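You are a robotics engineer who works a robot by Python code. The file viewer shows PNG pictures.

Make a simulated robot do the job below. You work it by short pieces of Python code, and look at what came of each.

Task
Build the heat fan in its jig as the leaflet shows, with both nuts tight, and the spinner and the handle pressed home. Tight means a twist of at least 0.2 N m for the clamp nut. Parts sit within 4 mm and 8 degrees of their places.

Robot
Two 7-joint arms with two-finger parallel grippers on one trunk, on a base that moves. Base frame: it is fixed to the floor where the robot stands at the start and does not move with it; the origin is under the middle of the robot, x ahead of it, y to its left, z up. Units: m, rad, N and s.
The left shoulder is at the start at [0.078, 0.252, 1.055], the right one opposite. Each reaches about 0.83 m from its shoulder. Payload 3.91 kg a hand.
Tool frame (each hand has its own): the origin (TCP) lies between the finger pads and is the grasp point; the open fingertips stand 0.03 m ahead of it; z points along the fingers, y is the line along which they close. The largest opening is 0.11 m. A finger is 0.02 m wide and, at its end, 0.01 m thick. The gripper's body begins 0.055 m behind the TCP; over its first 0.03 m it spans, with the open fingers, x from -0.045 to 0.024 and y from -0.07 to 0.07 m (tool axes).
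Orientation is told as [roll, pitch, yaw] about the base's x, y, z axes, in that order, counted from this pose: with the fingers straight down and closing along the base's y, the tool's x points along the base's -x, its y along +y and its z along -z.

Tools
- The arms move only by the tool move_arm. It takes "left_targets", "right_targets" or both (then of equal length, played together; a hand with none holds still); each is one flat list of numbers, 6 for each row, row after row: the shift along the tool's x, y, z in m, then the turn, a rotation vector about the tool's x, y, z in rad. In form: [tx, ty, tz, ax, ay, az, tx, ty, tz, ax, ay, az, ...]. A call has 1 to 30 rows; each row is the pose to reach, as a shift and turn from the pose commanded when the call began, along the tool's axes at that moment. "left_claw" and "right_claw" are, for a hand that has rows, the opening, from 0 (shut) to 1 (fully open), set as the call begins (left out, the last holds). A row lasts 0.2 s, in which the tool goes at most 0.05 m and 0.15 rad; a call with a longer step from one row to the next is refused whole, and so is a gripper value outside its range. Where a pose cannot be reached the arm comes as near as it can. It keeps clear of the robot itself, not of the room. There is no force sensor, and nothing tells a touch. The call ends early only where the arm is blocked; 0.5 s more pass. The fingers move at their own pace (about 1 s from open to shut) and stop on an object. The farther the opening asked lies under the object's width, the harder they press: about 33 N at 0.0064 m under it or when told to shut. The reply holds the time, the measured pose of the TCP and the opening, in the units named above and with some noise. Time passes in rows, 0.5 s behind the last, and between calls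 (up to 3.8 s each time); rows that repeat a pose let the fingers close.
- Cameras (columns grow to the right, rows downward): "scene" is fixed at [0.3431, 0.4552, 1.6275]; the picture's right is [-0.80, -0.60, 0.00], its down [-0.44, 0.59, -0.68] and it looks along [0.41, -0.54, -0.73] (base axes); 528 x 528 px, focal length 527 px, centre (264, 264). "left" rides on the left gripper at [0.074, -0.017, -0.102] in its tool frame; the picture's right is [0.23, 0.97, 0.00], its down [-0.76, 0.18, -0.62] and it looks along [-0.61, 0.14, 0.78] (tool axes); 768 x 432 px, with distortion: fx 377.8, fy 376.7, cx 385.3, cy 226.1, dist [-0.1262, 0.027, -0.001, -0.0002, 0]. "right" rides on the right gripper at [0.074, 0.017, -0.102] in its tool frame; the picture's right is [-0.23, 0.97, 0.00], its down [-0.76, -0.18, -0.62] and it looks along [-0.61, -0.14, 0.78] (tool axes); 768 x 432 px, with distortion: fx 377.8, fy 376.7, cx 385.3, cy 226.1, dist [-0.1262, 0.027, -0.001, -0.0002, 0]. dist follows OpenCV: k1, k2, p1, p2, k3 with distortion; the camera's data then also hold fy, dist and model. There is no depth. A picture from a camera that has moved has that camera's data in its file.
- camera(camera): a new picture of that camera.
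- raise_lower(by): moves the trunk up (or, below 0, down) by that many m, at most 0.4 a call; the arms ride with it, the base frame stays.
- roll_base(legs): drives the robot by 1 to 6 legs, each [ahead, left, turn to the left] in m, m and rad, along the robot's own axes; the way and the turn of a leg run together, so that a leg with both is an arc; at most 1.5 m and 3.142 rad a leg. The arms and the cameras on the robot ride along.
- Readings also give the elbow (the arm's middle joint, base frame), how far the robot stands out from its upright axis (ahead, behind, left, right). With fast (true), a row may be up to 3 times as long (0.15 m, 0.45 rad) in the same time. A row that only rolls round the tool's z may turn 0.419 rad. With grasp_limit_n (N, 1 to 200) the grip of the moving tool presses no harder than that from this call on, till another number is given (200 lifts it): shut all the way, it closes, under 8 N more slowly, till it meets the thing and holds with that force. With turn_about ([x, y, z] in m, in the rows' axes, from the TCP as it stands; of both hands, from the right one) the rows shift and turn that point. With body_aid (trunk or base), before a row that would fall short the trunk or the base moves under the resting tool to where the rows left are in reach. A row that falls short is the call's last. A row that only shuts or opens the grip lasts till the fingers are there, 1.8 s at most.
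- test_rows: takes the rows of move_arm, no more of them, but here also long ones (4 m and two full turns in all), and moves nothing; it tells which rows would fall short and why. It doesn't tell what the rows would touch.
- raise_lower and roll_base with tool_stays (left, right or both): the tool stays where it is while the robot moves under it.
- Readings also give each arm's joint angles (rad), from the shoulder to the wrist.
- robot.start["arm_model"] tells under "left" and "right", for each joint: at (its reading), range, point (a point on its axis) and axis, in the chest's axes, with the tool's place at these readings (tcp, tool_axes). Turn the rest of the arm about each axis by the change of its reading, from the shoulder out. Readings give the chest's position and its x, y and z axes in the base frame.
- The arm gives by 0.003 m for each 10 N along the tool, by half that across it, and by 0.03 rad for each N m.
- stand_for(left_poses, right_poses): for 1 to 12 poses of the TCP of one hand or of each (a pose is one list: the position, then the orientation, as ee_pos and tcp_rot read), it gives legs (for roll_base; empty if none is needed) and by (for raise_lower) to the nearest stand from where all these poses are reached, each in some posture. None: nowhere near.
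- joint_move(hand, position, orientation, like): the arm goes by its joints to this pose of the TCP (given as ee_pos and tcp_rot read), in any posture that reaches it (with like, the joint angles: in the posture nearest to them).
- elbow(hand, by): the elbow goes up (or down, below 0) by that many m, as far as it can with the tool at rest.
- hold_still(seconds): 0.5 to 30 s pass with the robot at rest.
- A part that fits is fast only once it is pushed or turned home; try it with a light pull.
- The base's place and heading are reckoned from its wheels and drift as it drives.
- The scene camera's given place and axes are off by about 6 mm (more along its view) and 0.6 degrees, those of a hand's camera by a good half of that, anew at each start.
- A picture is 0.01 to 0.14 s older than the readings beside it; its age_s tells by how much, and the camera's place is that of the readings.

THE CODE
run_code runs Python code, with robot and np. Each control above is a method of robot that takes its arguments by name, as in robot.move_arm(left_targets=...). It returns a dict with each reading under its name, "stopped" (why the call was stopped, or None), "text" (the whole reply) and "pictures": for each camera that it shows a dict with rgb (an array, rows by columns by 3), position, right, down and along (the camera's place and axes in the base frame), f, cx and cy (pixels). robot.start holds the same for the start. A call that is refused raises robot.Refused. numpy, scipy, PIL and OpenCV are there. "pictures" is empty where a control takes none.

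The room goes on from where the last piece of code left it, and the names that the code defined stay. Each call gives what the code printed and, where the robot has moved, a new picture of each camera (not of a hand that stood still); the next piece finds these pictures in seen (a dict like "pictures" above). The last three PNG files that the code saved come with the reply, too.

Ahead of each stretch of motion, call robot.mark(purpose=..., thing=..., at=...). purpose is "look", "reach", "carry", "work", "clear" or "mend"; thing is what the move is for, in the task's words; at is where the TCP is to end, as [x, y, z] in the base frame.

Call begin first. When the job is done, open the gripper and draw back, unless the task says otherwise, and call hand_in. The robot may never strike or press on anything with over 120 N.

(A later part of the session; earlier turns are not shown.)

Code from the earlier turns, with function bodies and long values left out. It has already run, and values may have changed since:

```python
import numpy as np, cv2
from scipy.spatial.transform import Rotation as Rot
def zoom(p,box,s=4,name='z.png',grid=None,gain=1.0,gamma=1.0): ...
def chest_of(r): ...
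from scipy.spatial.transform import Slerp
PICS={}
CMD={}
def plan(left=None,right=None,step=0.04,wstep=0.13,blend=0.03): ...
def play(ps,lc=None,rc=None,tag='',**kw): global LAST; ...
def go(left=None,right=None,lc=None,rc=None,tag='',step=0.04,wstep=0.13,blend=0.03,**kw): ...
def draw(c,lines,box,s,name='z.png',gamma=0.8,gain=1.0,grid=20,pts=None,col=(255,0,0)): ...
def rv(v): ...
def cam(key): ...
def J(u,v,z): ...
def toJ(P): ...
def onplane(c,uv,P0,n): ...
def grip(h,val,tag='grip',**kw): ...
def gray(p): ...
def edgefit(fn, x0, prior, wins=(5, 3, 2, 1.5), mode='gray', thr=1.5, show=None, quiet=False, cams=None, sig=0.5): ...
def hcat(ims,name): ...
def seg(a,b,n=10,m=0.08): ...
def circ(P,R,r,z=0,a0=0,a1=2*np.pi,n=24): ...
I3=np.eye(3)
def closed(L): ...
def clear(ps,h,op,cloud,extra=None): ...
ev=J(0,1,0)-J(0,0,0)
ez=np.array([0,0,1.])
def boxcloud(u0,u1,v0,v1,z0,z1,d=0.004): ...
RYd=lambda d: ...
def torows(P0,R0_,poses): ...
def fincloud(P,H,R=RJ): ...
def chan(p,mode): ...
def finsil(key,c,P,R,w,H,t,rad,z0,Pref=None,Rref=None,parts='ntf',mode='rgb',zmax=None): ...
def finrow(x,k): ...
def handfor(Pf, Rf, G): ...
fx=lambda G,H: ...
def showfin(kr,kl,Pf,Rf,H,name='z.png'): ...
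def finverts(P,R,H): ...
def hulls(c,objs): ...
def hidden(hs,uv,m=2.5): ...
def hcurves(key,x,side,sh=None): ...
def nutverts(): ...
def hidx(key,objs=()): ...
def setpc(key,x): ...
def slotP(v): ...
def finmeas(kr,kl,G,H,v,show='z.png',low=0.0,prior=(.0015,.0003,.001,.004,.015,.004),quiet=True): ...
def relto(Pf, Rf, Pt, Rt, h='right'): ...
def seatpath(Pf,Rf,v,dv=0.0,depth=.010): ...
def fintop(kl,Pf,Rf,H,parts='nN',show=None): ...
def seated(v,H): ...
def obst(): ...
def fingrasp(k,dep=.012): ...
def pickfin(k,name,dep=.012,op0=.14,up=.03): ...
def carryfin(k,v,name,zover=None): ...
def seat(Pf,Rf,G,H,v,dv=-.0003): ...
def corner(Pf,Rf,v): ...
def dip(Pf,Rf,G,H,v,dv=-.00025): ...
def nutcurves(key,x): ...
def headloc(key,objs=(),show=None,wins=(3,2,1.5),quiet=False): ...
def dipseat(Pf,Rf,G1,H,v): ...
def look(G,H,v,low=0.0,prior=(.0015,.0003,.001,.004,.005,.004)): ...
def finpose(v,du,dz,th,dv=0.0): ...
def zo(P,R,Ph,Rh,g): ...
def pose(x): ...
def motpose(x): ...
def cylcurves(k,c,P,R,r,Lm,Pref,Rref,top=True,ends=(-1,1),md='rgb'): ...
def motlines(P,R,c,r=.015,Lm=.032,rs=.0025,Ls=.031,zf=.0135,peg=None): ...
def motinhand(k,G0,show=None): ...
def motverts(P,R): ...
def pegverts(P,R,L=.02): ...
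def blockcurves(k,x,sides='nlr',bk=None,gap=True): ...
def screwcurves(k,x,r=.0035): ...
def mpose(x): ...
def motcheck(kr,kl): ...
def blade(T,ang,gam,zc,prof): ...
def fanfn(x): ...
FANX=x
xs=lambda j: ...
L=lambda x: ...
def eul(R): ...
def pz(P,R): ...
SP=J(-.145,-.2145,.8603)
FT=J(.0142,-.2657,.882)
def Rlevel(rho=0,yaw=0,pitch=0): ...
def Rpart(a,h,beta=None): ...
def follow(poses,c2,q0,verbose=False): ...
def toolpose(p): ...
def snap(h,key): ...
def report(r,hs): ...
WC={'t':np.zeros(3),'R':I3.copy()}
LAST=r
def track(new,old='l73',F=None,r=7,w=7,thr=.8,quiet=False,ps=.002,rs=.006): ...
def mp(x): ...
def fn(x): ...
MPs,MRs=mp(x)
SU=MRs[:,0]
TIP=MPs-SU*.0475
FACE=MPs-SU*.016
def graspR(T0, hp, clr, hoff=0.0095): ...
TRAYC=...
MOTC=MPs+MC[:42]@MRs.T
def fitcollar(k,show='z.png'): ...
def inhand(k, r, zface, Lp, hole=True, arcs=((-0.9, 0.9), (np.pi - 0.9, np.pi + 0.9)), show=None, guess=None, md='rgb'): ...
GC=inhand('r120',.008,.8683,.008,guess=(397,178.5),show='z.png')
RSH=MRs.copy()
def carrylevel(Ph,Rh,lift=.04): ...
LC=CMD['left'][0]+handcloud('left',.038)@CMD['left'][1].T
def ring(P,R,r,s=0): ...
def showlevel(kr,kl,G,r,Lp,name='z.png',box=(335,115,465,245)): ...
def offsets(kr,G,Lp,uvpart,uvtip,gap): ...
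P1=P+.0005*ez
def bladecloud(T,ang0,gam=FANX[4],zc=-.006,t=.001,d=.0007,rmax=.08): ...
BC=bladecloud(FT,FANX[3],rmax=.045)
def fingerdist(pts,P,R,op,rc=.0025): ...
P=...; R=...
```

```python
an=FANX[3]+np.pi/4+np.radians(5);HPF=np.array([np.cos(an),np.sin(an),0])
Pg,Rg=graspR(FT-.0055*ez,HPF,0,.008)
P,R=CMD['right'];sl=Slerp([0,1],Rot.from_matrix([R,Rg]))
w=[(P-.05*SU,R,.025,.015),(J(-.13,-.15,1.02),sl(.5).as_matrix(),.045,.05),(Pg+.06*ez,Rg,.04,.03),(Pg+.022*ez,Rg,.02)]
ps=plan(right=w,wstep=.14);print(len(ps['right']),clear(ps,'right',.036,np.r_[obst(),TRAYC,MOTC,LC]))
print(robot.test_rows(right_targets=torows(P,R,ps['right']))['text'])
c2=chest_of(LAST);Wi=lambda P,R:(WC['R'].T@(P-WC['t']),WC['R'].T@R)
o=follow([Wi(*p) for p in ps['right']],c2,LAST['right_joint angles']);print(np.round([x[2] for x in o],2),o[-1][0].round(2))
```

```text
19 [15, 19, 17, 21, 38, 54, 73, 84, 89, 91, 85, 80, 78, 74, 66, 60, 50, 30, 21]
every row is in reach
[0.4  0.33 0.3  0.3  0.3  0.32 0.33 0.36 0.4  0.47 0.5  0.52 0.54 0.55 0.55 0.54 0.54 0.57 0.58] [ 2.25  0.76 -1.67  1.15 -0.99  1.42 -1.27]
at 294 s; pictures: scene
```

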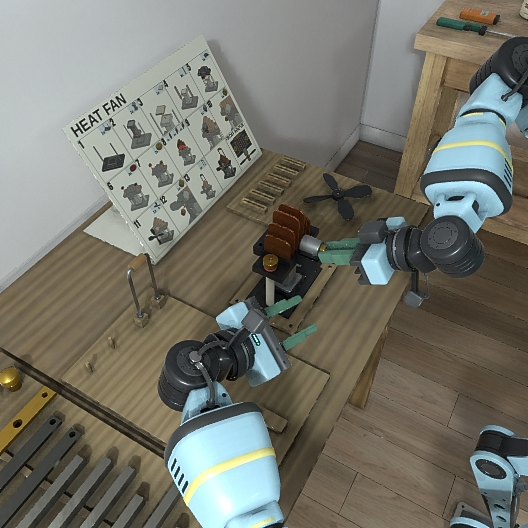

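```python
robot.mark(purpose='clear',thing='collar',at=(P-.05*SU).tolist())
grip('right',0.24)
robot.mark(purpose='reach',thing='fan blades',at=Pg.tolist())
play(ps,rc=.33,tag='to fan')
snap('right','r124');snap('left','l124');track('l124');c=cam('r124')
Lf=lambda T,a:[closed(blade(T,a+b*np.pi/2,FANX[4],FANX[5],FANX[6:13])) for b in range(4)]+[closed(circ(T,I3,.013)),closed(circ(T,I3,.0033))]
draw(c,Lf(FT,FANX[3]),(220,10,580,290),4,'z.png',gamma=.6)
cl=cam('l124');draw(cl,motlines(MPs,MRs,cl,r=.014,rs=.003,Ls=.0315,zf=.016)[:7]+[ring(FACE,RSH,.008),ring(FACE,RSH,.008,-.008)],(180,20,310,115),9,'y.png',gamma=.8,grid=None)
```

```text
right cmd J [-0.0952  0.0003  0.9959] | meas-cmd [ 0.8 -0.6  1. ] fk-cmd [0.1 1.2 1.3] rot [ 0.003  0.002 -0.002] open 0.0261 q [ 2.62  0.18 -1.9   2.07 -2.25  1.52 -1.13]
t 294.8 stopped None chest [0.1435, -0.1491, 1.0717]
right cmd J [ 0.0147 -0.2737  0.9285] | meas-cmd [ 0.8 -1.2 -1.8] fk-cmd [ 0.5 -0.8 -1.4] rot [ 0.001  0.002 -0.002] open 0.0359 q [ 2.15  0.76 -1.53  1.14 -1.08  1.46 -1.25]
t 299.0 stopped None chest [0.143, -0.1497, 1.0761]
locate l124 14 rms 0.28 [-0.5 -0.5 -1.5 -3.8  0.5  0.4] []
at 299 s; pictures: scene, right, z.png, y.png
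```

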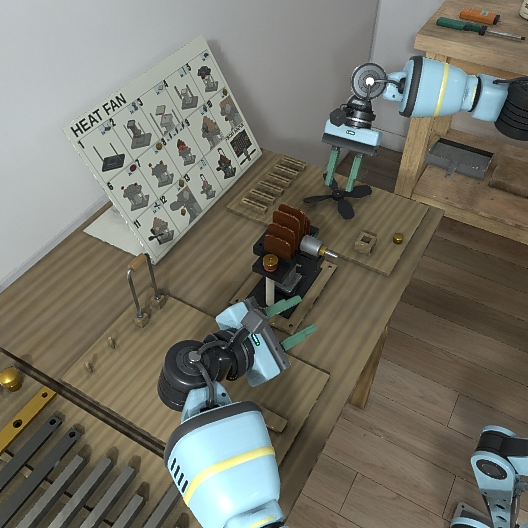

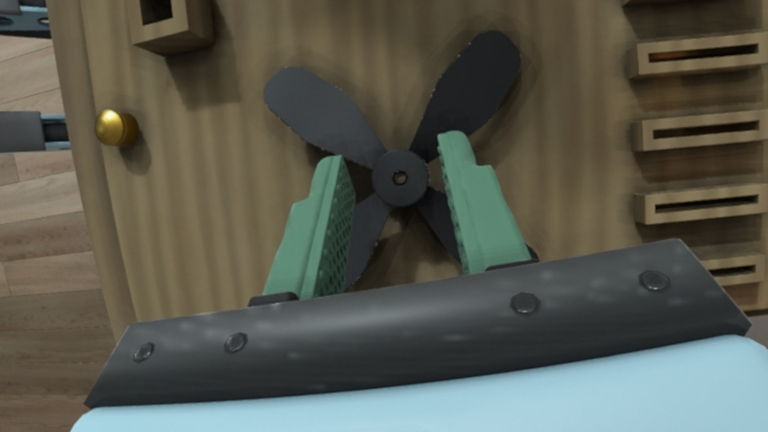

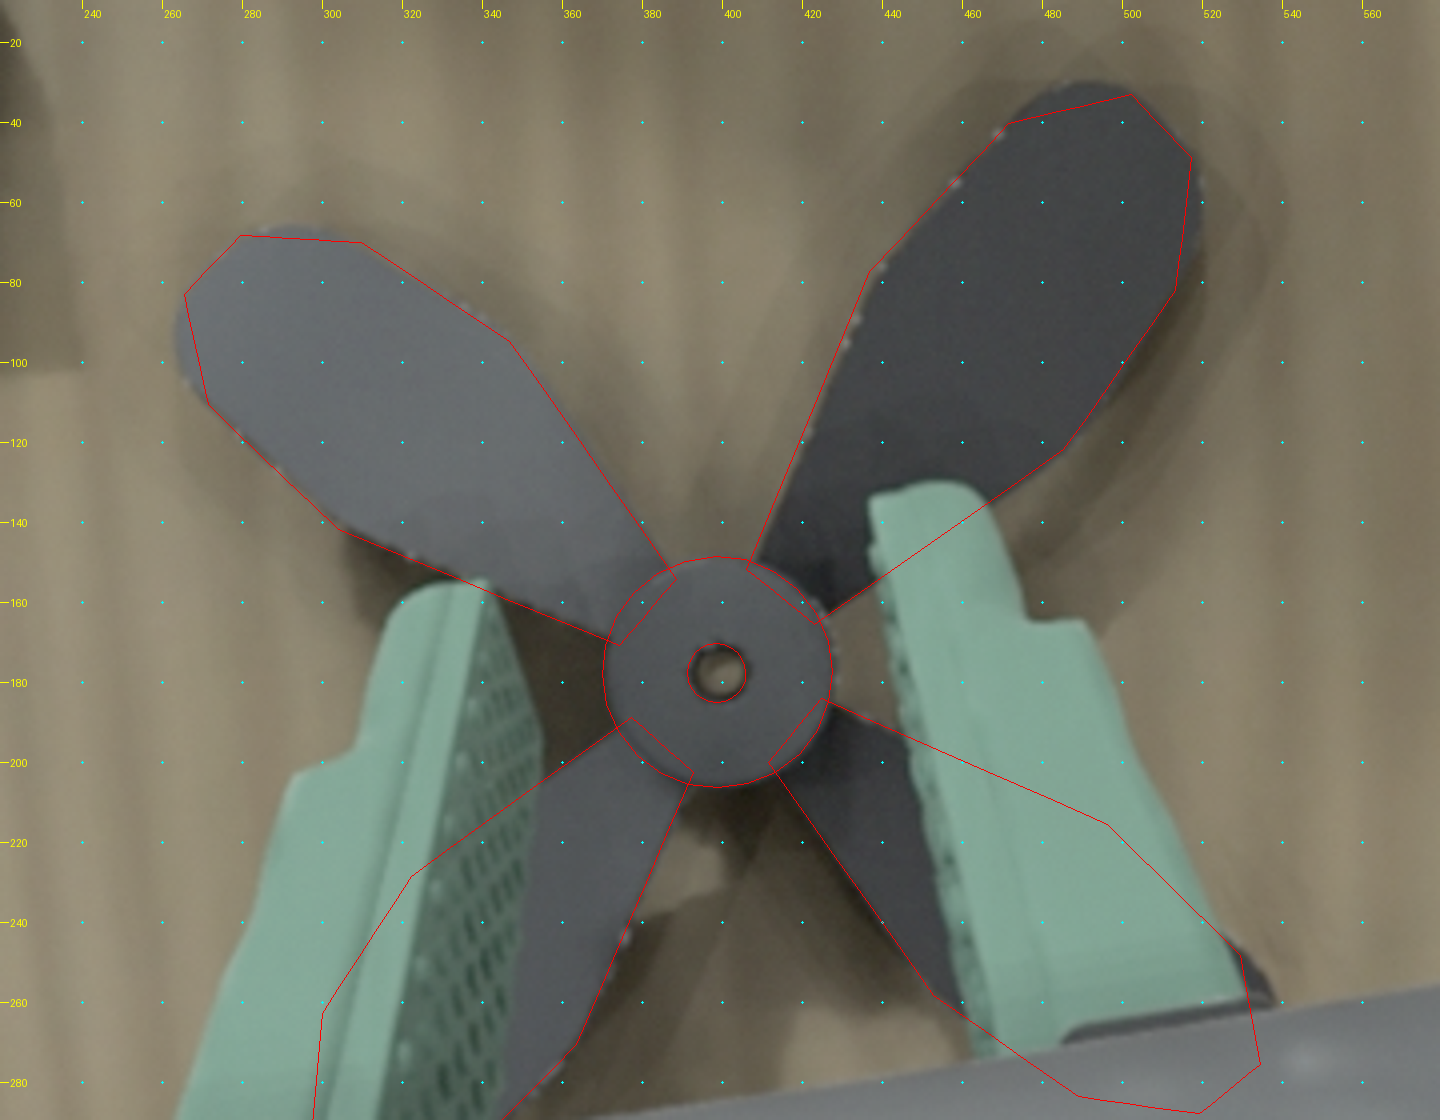

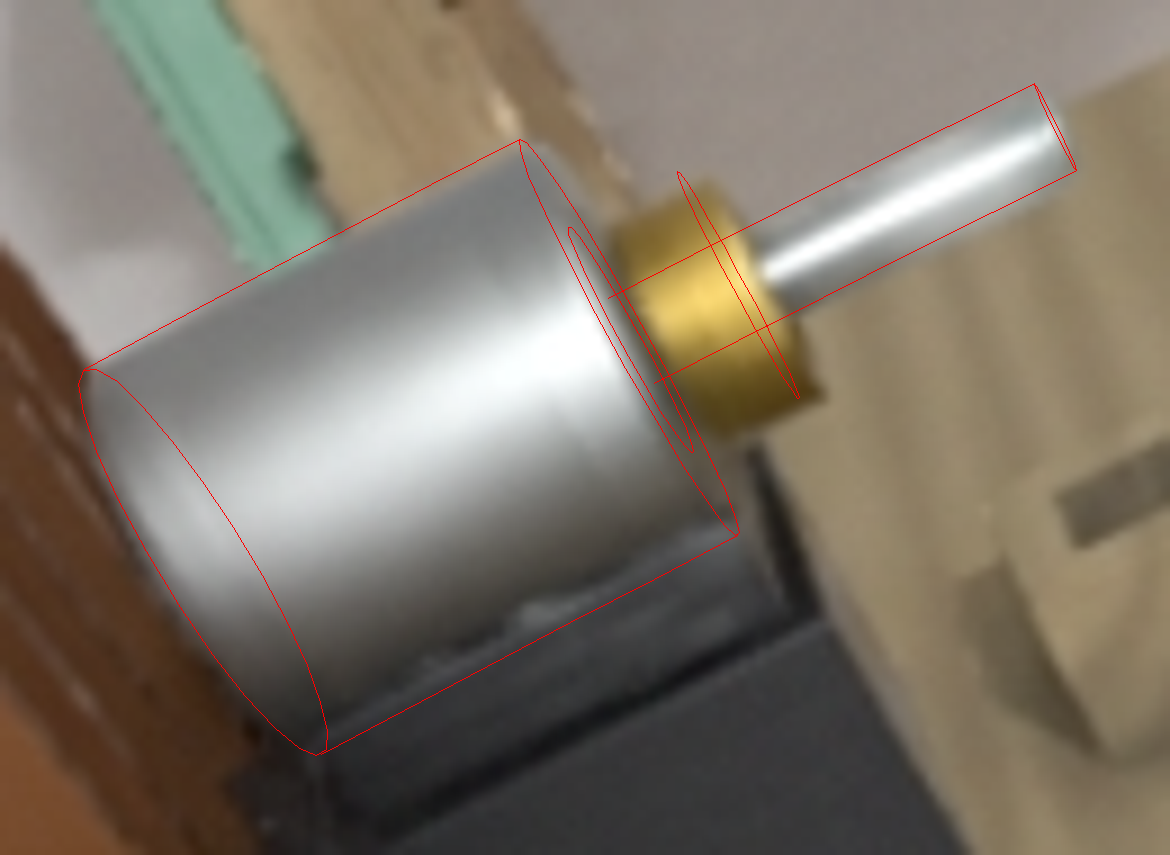

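```python
c=cam('r124')
def fn(x):
    T=np.array(x[:3]);o=[('r124',circ(T,I3,.013,n=24),0,'rgb'),('r124',circ(T,I3,x[4],n=12),0,'rgb')]
    for b in(0,1):
        Q=blade(T,x[3]+b*np.pi/2,FANX[4],FANX[5],FANX[6:13])
        for i in((0,1,5) if b==0 else (1,5,6)): o.append(('r124',seg(Q[i],Q[i+1],5,.25),0,'rgb'))
    return o
x=edgefit(fn,[*FT,FANX[3],.0034],[.002,.002,.001,.04,.0004],wins=(3,2,1.5));print(toJ(x[:3]),np.degrees(x[3]),x[4])
FT2=np.r_[x[:2],(x[2]+.8823)/2];FANG=x[3]
an=FANG+np.pi/4+np.radians(5);HPF=np.array([np.cos(an),np.sin(an),0]);Pg2,Rg2=graspR(FT2-.0055*ez,HPF,0,.008)
P1,R1=relto(c['P'],c['R'],Pg2,Rg2);print((P1-CMD['right'][0])*1e3)
go(right=[(P1+.008*ez,R1,.012,.003),(P1,R1,.006)],tag='down fan')
snap('right','r125');c=cam('r125');print((c['P']-Pg2)*1e3)
draw(c,Lf(FT2,FANG),(270,60,530,280),5,'z.png',gamma=.6)
```

```text
edgefit n 65 of 66 med|e| 0.41 out 12
[ 0.0146 -0.2658  0.8818] 50.43790454631597 0.0034450428615696417
[ -0.5962   1.3469 -20.3926]
right cmd J [ 0.0143 -0.2723  0.9081] | meas-cmd [ 0.3 -0.5 -1. ] fk-cmd [ 0.4 -0.4 -0.5] rot [ 0.001  0.003 -0.001] open 0.0359 q [ 2.12  0.76 -1.53  1.15 -1.09  1.43 -1.26]
t 299.9 stopped None chest [0.1429, -0.1497, 1.0761]
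[-0.4363  0.8573  0.8978]
at 300 s; pictures: scene, right, z.png
```

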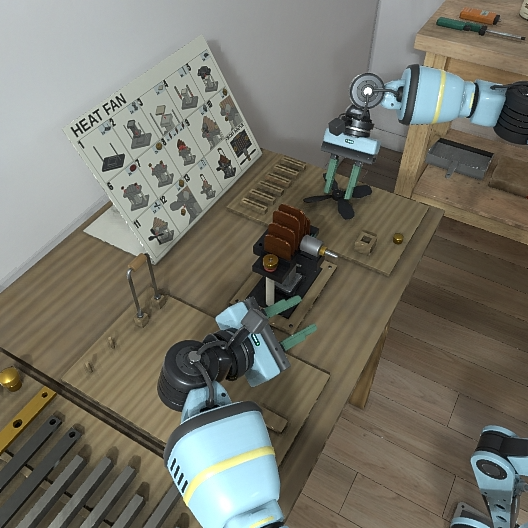

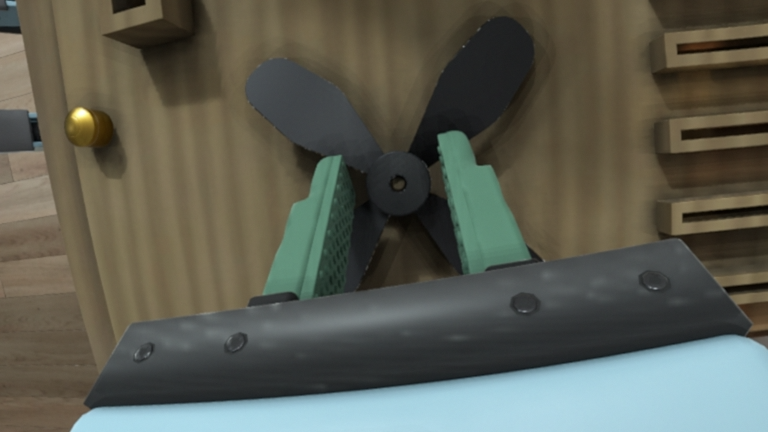

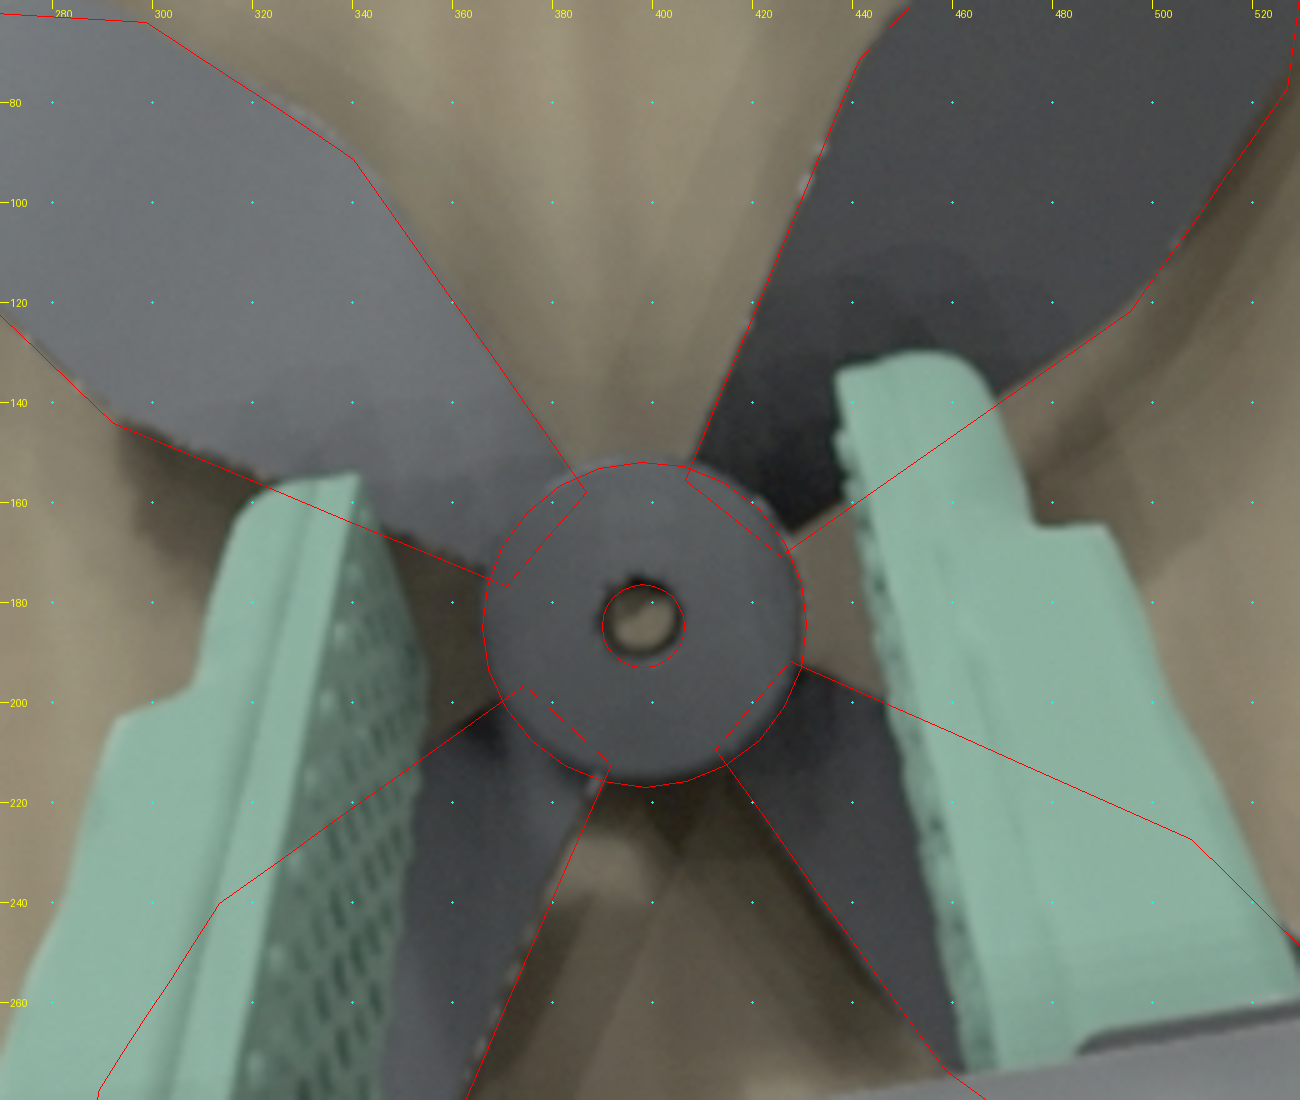

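```python
P,R=CMD['right']
play({'right':[(P-.0006*ez,R),(P-.0006*ez,R),(P-.0006*ez,R)]},rc=0.0,tag='grip fan',grasp_limit_n=200)
snap('right','r126')
GF=inhand('r126',.013,FT2[2],.012,guess=(397.5,183),show='z.png',arcs=((-.9,.9),(np.pi-.9,np.pi+.9)))
c=cam('r126');FANT=(bladecloud(FT2,FANG,d=.006)-c['P'])@c['R']
Ph,Rh=handfor(TIP-.006*SU,RSH,GF);print(toJ(Ph))
P,R=CMD['right'];sl=Slerp([0,1],Rot.from_matrix([R,Rh]))
w=[(P+.03*ez,R,.012,.008),(J(-.04,-.245,.99),sl(.18).as_matrix(),.04,.04),(J(-.18,-.11,1.02),sl(.75).as_matrix(),.045,.05),(Ph-.04*SU,Rh,.035,.02),(Ph,Rh,.015)]
ps=plan(right=w,wstep=.13)
TRAYC=np.r_[boxcloud(-.11,-.077,-.18,-.144,.86,.886),circ(SP,I3,.01,.015),boxcloud(-.2,.2,-.35,-.12,.86,.861,.01),boxcloud(-.07,.07,-.09,.09,.859,.86,.01)]
print(len(ps['right']),clear(ps,'right',.026,np.r_[obst(),TRAYC,MOTC,LC],FANT))
print(robot.test_rows(right_targets=torows(P,R,ps['right']))['text'])
draw(c,Lf(FT2,FANG),(230,10,560,280),4,'y.png',gamma=.6)
```

```text
right cmd J [ 0.0143 -0.2723  0.9075] | meas-cmd [ 0.3 -0.4 -0.4] fk-cmd [ 0.7 -1.   0.1] rot [ 0.001  0.003 -0.001] open 0.0248 q [ 2.12  0.76 -1.53  1.15 -1.09  1.43 -1.26]
t 300.9 stopped None chest [0.1429, -0.1496, 1.0761]
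edgefit n 29 of 32 med|e| 0.49 out 3
r [0.0128 0.0027] lead in tool [-11.7296   0.0687  36.4651]
[-0.1389  0.0011  0.9937]
21 [16, 28, 43, 42, 42, 44, 42, 40, 42, 47, 53, 61, 69, 61, 52, 46, 45, 48, 34, 21, 15]
every row is in reach
at 301 s; pictures: scene, right, z.png, y.png
```

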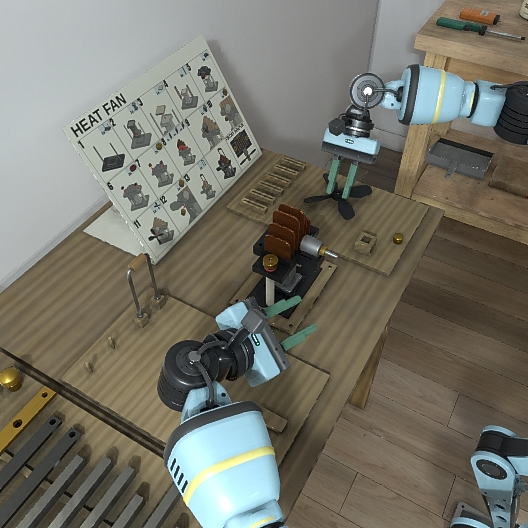

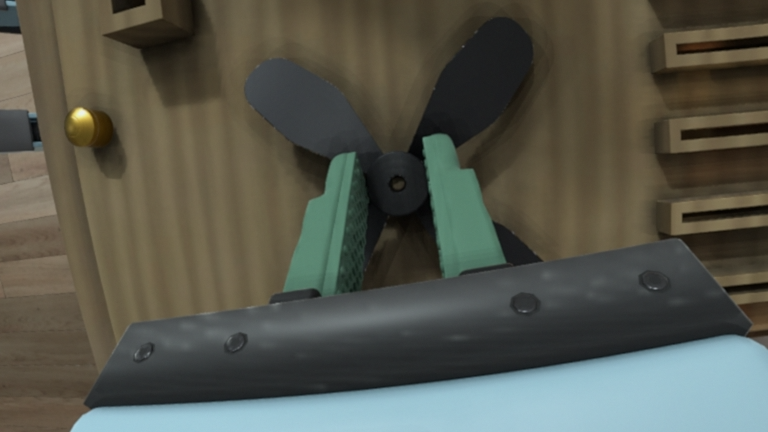

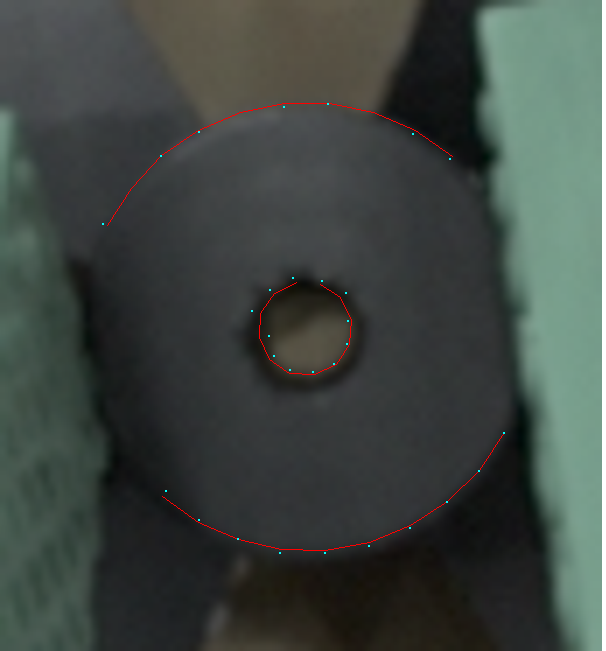

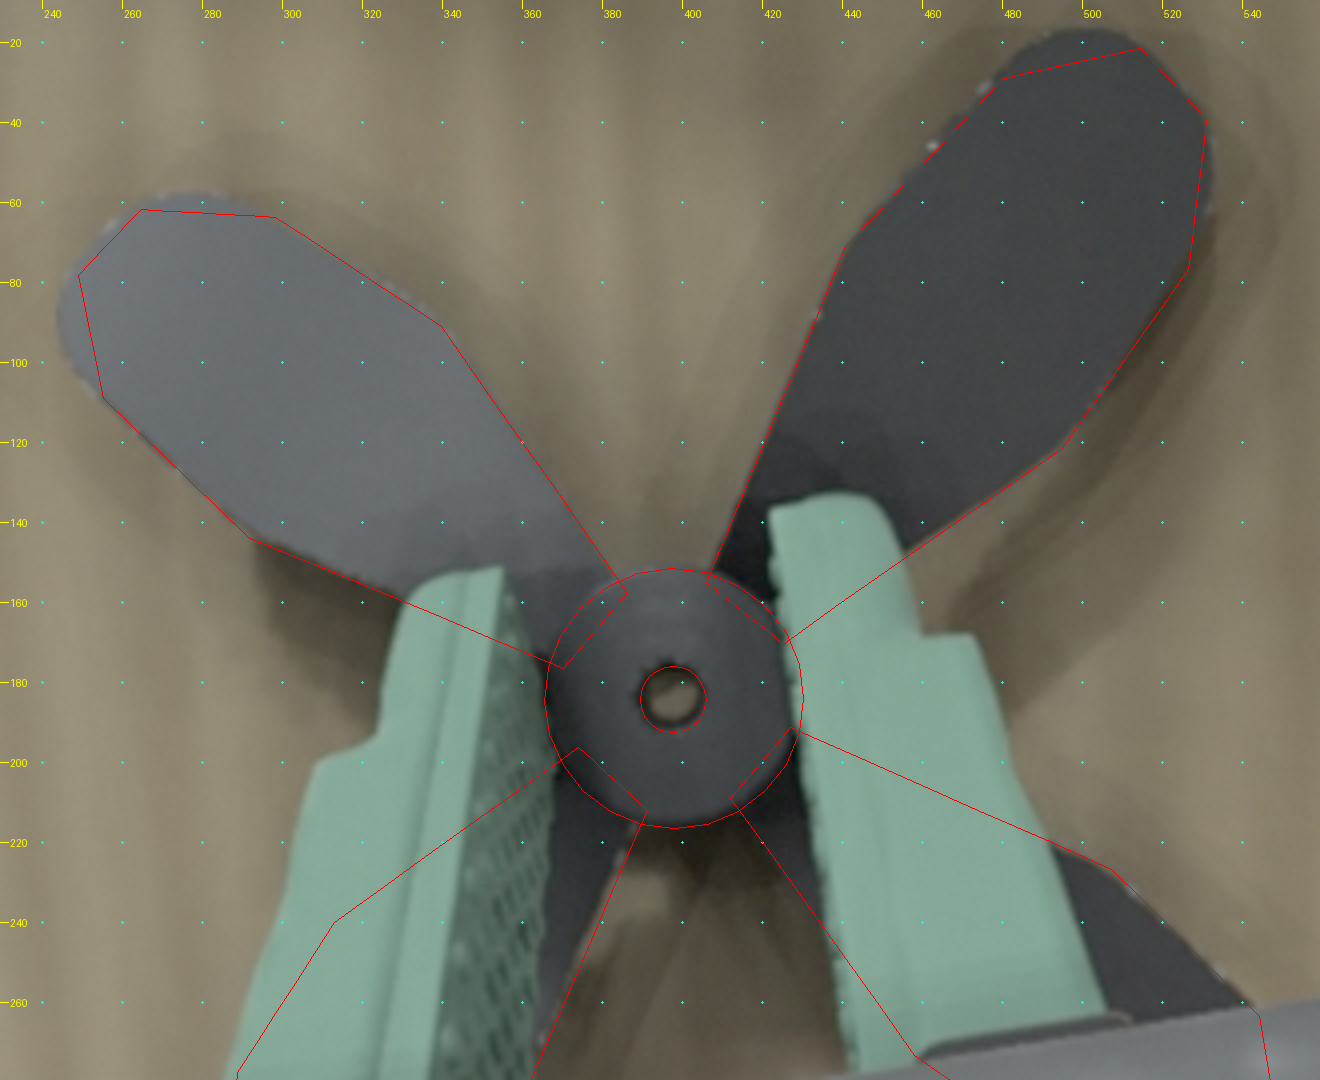

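```python
robot.mark(purpose='carry',thing='fan blades',at=handfor(FACE-.008*SU,RSH,GF)[0].tolist())
play({'right':ps['right'][:3]},tag='lift fan')
snap('right','r127')
def shift(a,b,uv,r=14):
    A,B=gray(PICS[a]),gray(PICS[b]);T=cv2.getRectSubPix(A,(2*r+1,2*r+1),uv);S=cv2.getRectSubPix(B,(2*r+17,2*r+17),uv)
    m=cv2.matchTemplate(S,T,cv2.TM_CCOEFF_NORMED);_,v,_,(x,y)=cv2.minMaxLoc(m);return x-8,y-8,round(v,2)
sh=[shift('r126','r127',uv) for uv in((500.,20.),(262.,68.),(441.,72.))];print(sh)
if max(max(abs(s[0]),abs(s[1])) for s in sh)<=2:
    play({'right':ps['right'][3:]},tag='carry fan')
    snap('right','r128');snap('left','l128');track('l128');showlevel('r128','l128',GF,.013,.012)
    print([shift('r126','r128',uv) for uv in((500.,20.),(262.,68.),(441.,72.))])
```

```text
right cmd J [ 0.0067 -0.2685  0.9449] | meas-cmd [ 0.4 -2.4  1.8] fk-cmd [ 0.4 -0.7  1.7] rot [ 0.004 -0.001 -0.002] open 0.0248 q [ 2.19  0.78 -1.52  1.22 -1.11  1.47 -1.23]
t 301.9 stopped None chest [0.1426, -0.1495, 1.0761]
[(0, 0, 0.98), (8, 8, 0.46), (1, -1, 0.96)]
at 302 s; pictures: scene, right
```

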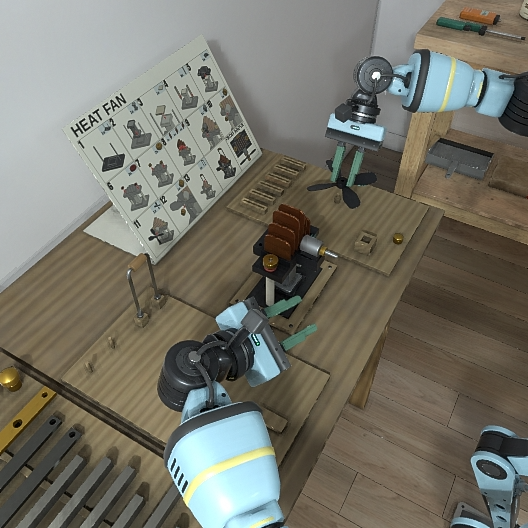

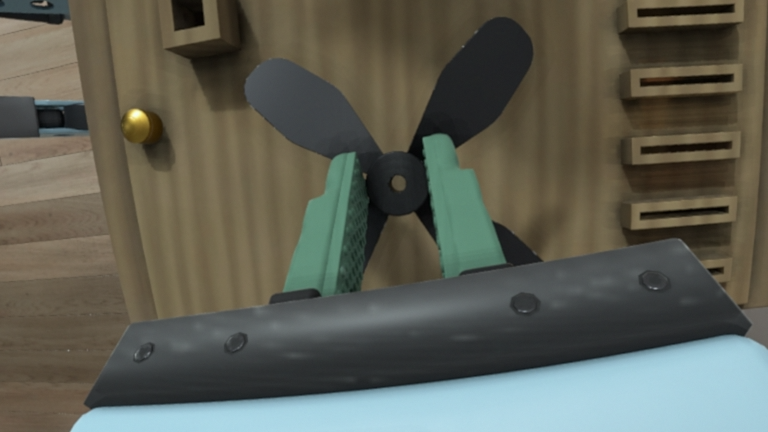

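```python
play({'right':ps['right'][3:]},tag='carry fan')
snap('right','r128');snap('left','l128');track('l128');showlevel('r128','l128',GF,.013,.012)
hcat([zoom(PICS['r128'],(378,160,418,210),18,None,grid=5,gamma=.45),zoom(PICS['l128'],(270,0,340,60),13,None,grid=5,gamma=.7)],'y.png')
```

```text
right cmd J [-0.1389  0.0011  0.9937] | meas-cmd [ 1.1 -1.2  0.7] fk-cmd [ 0.9 -0.6  0.5] rot [ 0.004 -0.    -0.001] open 0.0248 q [ 2.59  0.16 -1.86  2.19 -2.24  1.64 -1.04]
t 305.9 stopped None chest [0.143, -0.1495, 1.0759]
locate l128 10 rms 0.27 [-0.7 -0.5 -1.1 -2.8  0.8  1.5] []
lead rel tip [-5.04 -1.09  0.41] [ 0.003  0.    -0.   ]
at 306 s; pictures: scene, right, z.png, y.png
```

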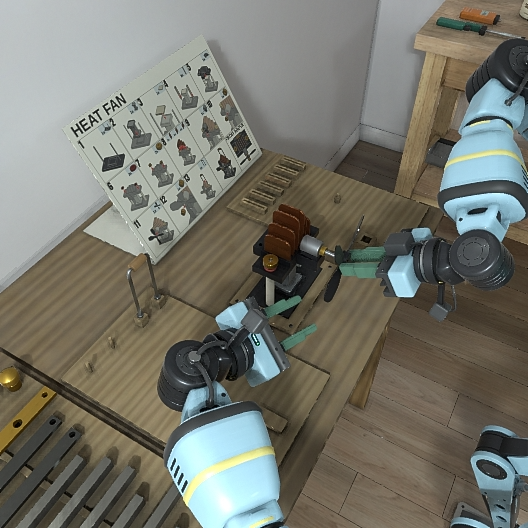

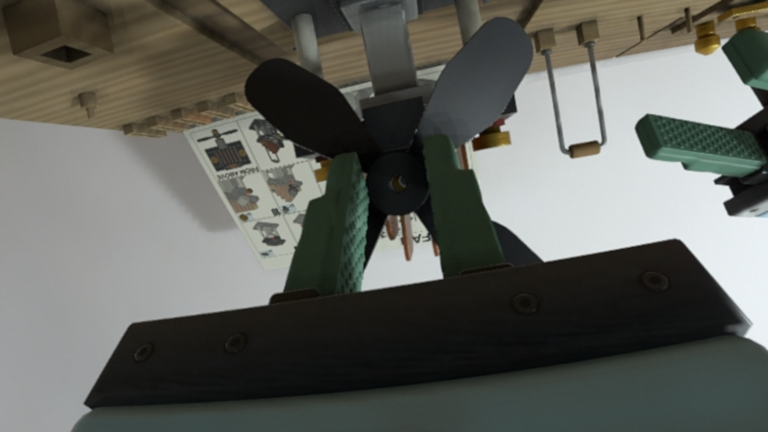

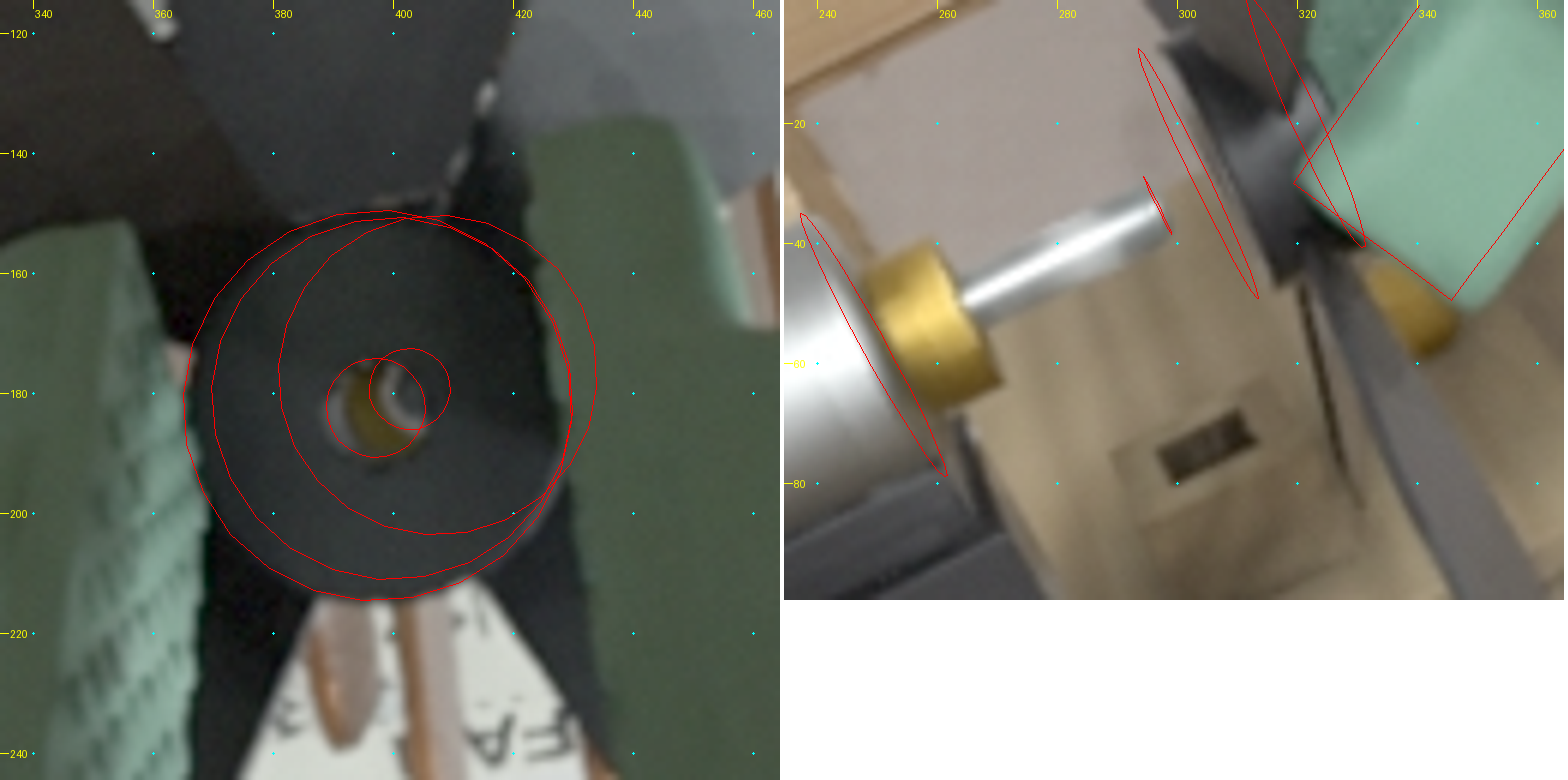

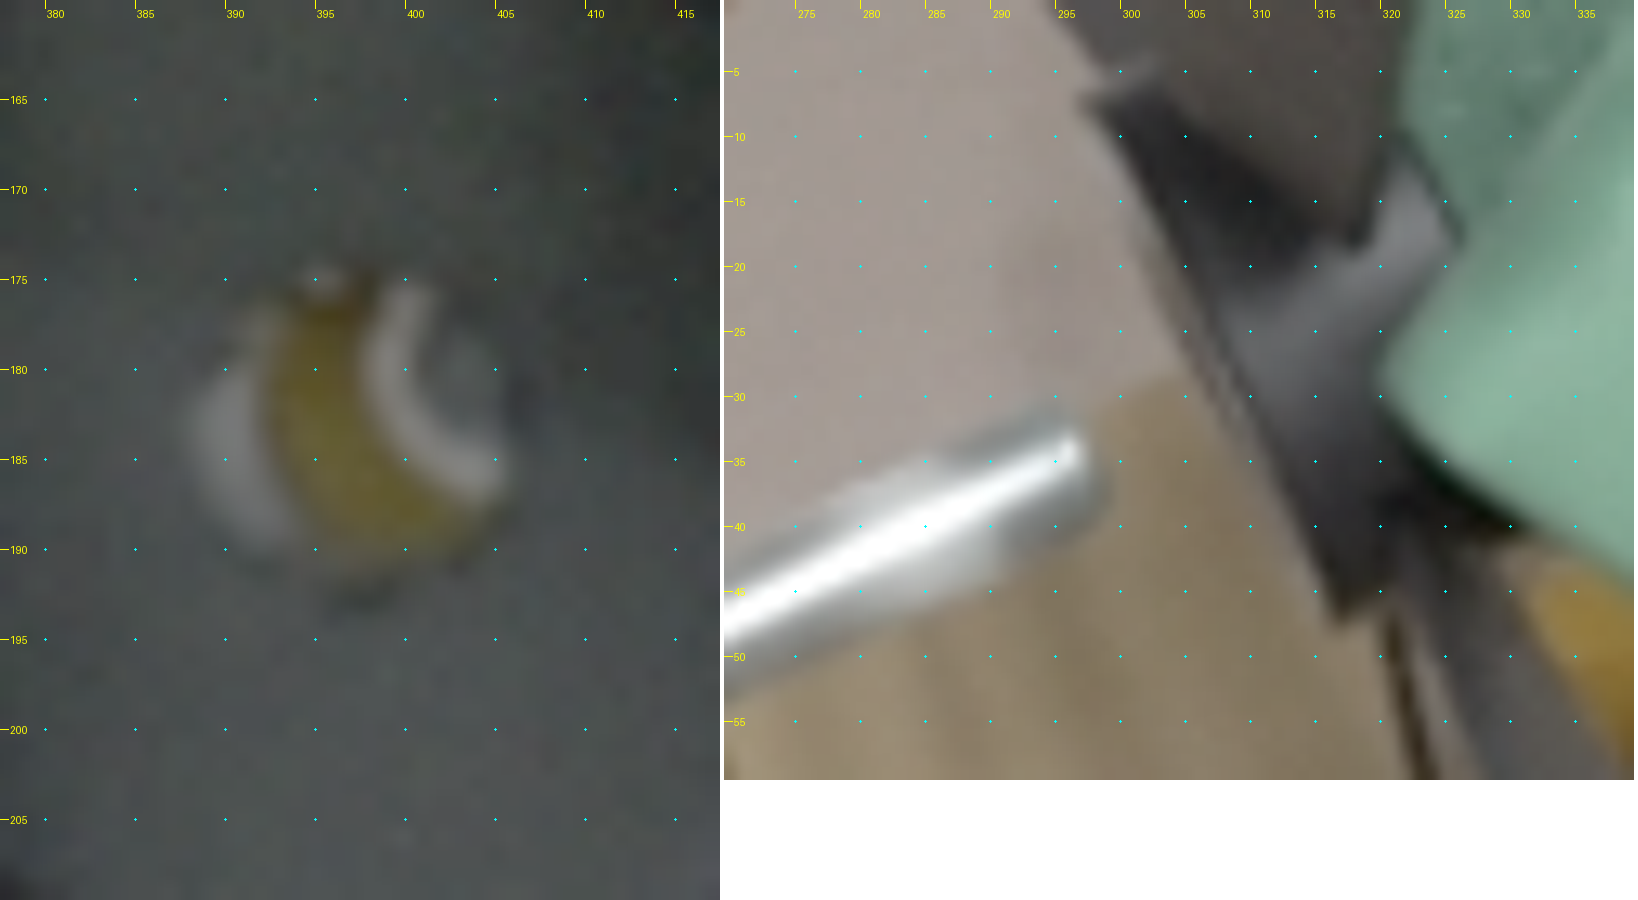

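```python
GF=(GF[0]-.0015*GF[1][:,0],GF[1])
o1=offsets('r128',GF,0,(399.4,182.2),(404.2,180.3),.0073)
o2=offsets('r128',GF,.012,(397,183.3),(404.2,180.3),.0073)
cl=cam('l128')
A=onplane(cl,(298,35.3),TIP,RSH[:,1])
for dv in(0,-.001): print(dv,RSH.T@(A-onplane(cl,(307,27.3),TIP+dv*RSH[:,1],RSH[:,1]))*1e3)
```

```text
lead moved in hand [-0.   -0.03  0.35] tip rel lead [ 7.3   1.6  -0.23] tip vs model [0.77 0.49 0.54]
lead moved in hand [-0.    0.04  0.28] tip rel lead [ 7.3   1.53 -0.15] tip vs model [0.77 0.49 0.54]
0 [ 6.9136  0.     -1.9351]
-0.001 [ 6.9884  1.     -1.5672]
at 306 s; pictures: none, as the robot has not moved
```

```python
P,R=CMD['right'];P1=P-.0007*ez+.0015*ev
go(right=[(P1+.004*SU,R,.004,0),(P1+.0125*SU,R,.004)],tag='fan on')
snap('right','r129');snap('left','l129');track('l129');showlevel('r129','l129',GF,.013,.012)
```

```text
right cmd J [-0.1264  0.0025  0.993 ] | meas-cmd [0.5 0.7 0.7] fk-cmd [ 0.3 -0.5  0.4] rot [ 0.005 -0.    -0.   ] open 0.0248 q [ 2.58  0.16 -1.87  2.15 -2.26  1.61 -1.06]
t 307.3 stopped None chest [0.143, -0.1496, 1.076]
locate l129 10 rms 0.26 [-0.6 -0.6 -1.  -1.7  2.2  1.4] []
lead rel tip [ 5.32  1.24 -0.23] [ 0.004 -0.     0.001]
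at 307 s; pictures: scene, right, z.png
```

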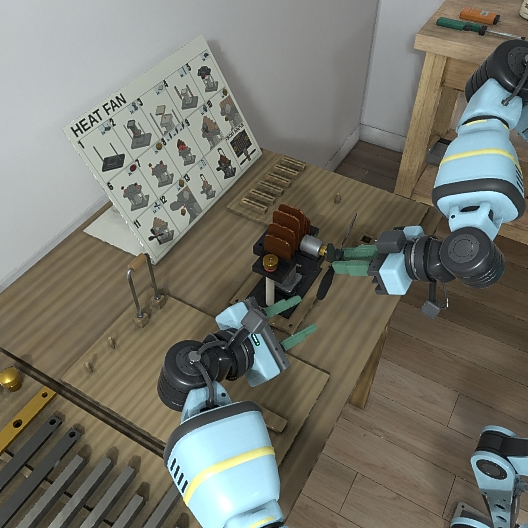

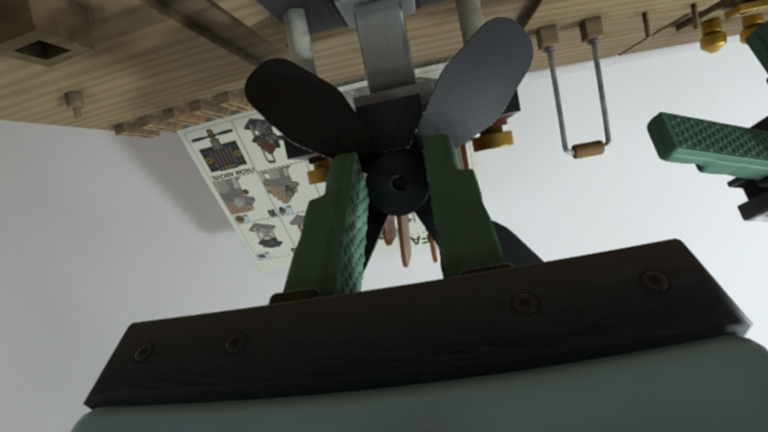

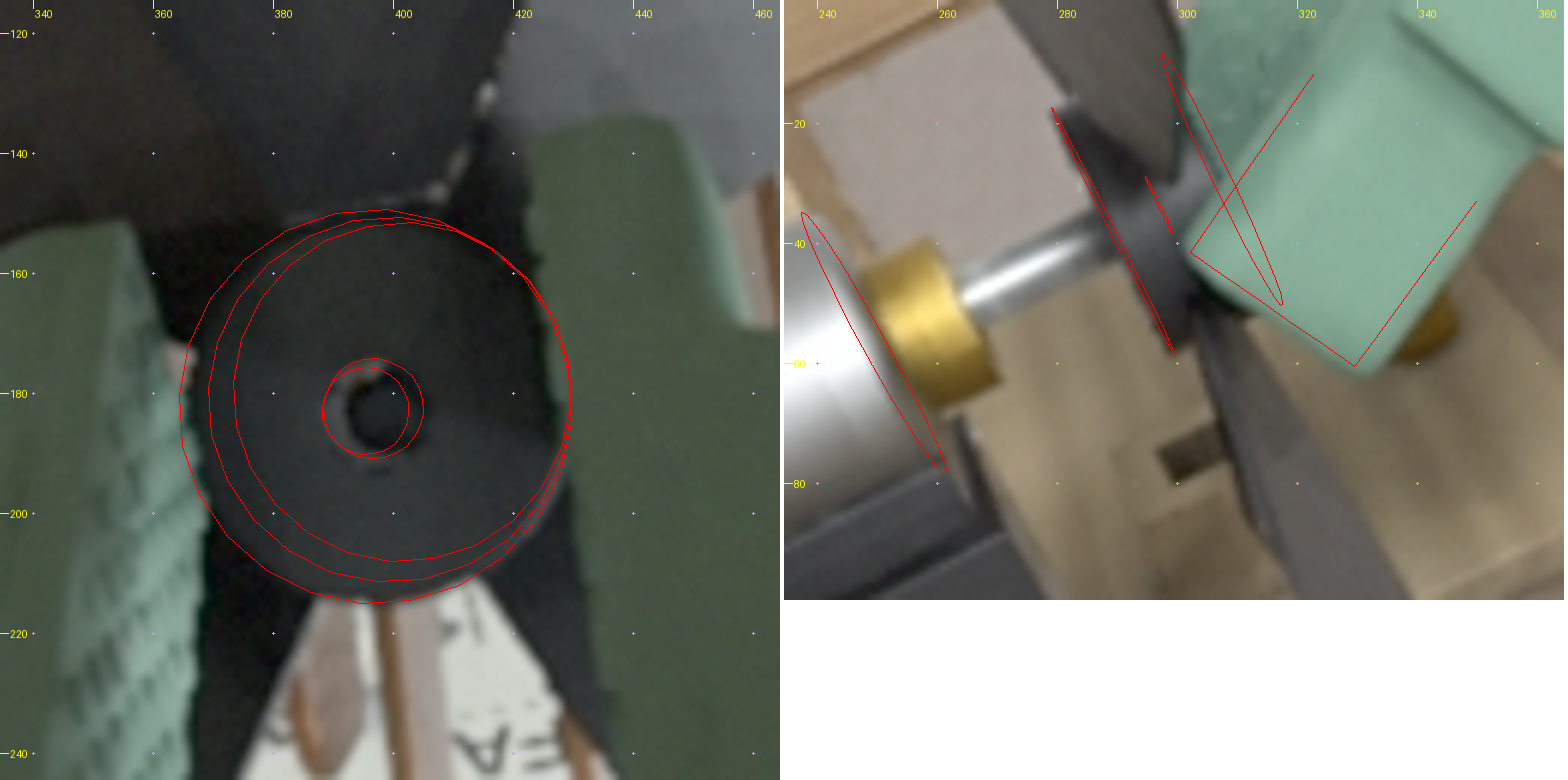

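```python
import inspect
print(toJ(CMD['right'][0]), toJ(TIP), SU)
```

```text
[-0.1264  0.0025  0.993 ] [-0.0954  0.0006  0.9857] [0.9943 0.1065 0.0001]
at 307 s; pictures: none, as the robot has not moved
```

```python
showlevel('r129','l129',GF,.013,.012)
hcat([draw(cam('r129'),[],(0,0,768,432),1,None),draw(cam('l129'),[],(0,0,768,432),1,None)],'y.png')
report(LAST,['right'])
print(GF)
```

```text
lead rel tip [ 5.32  1.24 -0.23] [ 0.004 -0.     0.001]
right cmd J [-0.1264  0.0025  0.993 ] | meas-cmd [0.5 0.7 0.7] fk-cmd [ 0.3 -0.5  0.4] rot [ 0.005 -0.    -0.   ] open 0.0248 q [ 2.58  0.16 -1.87  2.15 -2.26  1.61 -1.06]
t 307.3 stopped None chest [0.143, -0.1496, 1.076]
(array([-0.011 ,  0.0001,  0.0352]), array([[-0.4995, -0.    , -0.8663],
       [ 0.001 ,  1.    , -0.0006],
       [ 0.8663, -0.0012, -0.4995]]))
at 307 s; pictures: z.png, y.png
```

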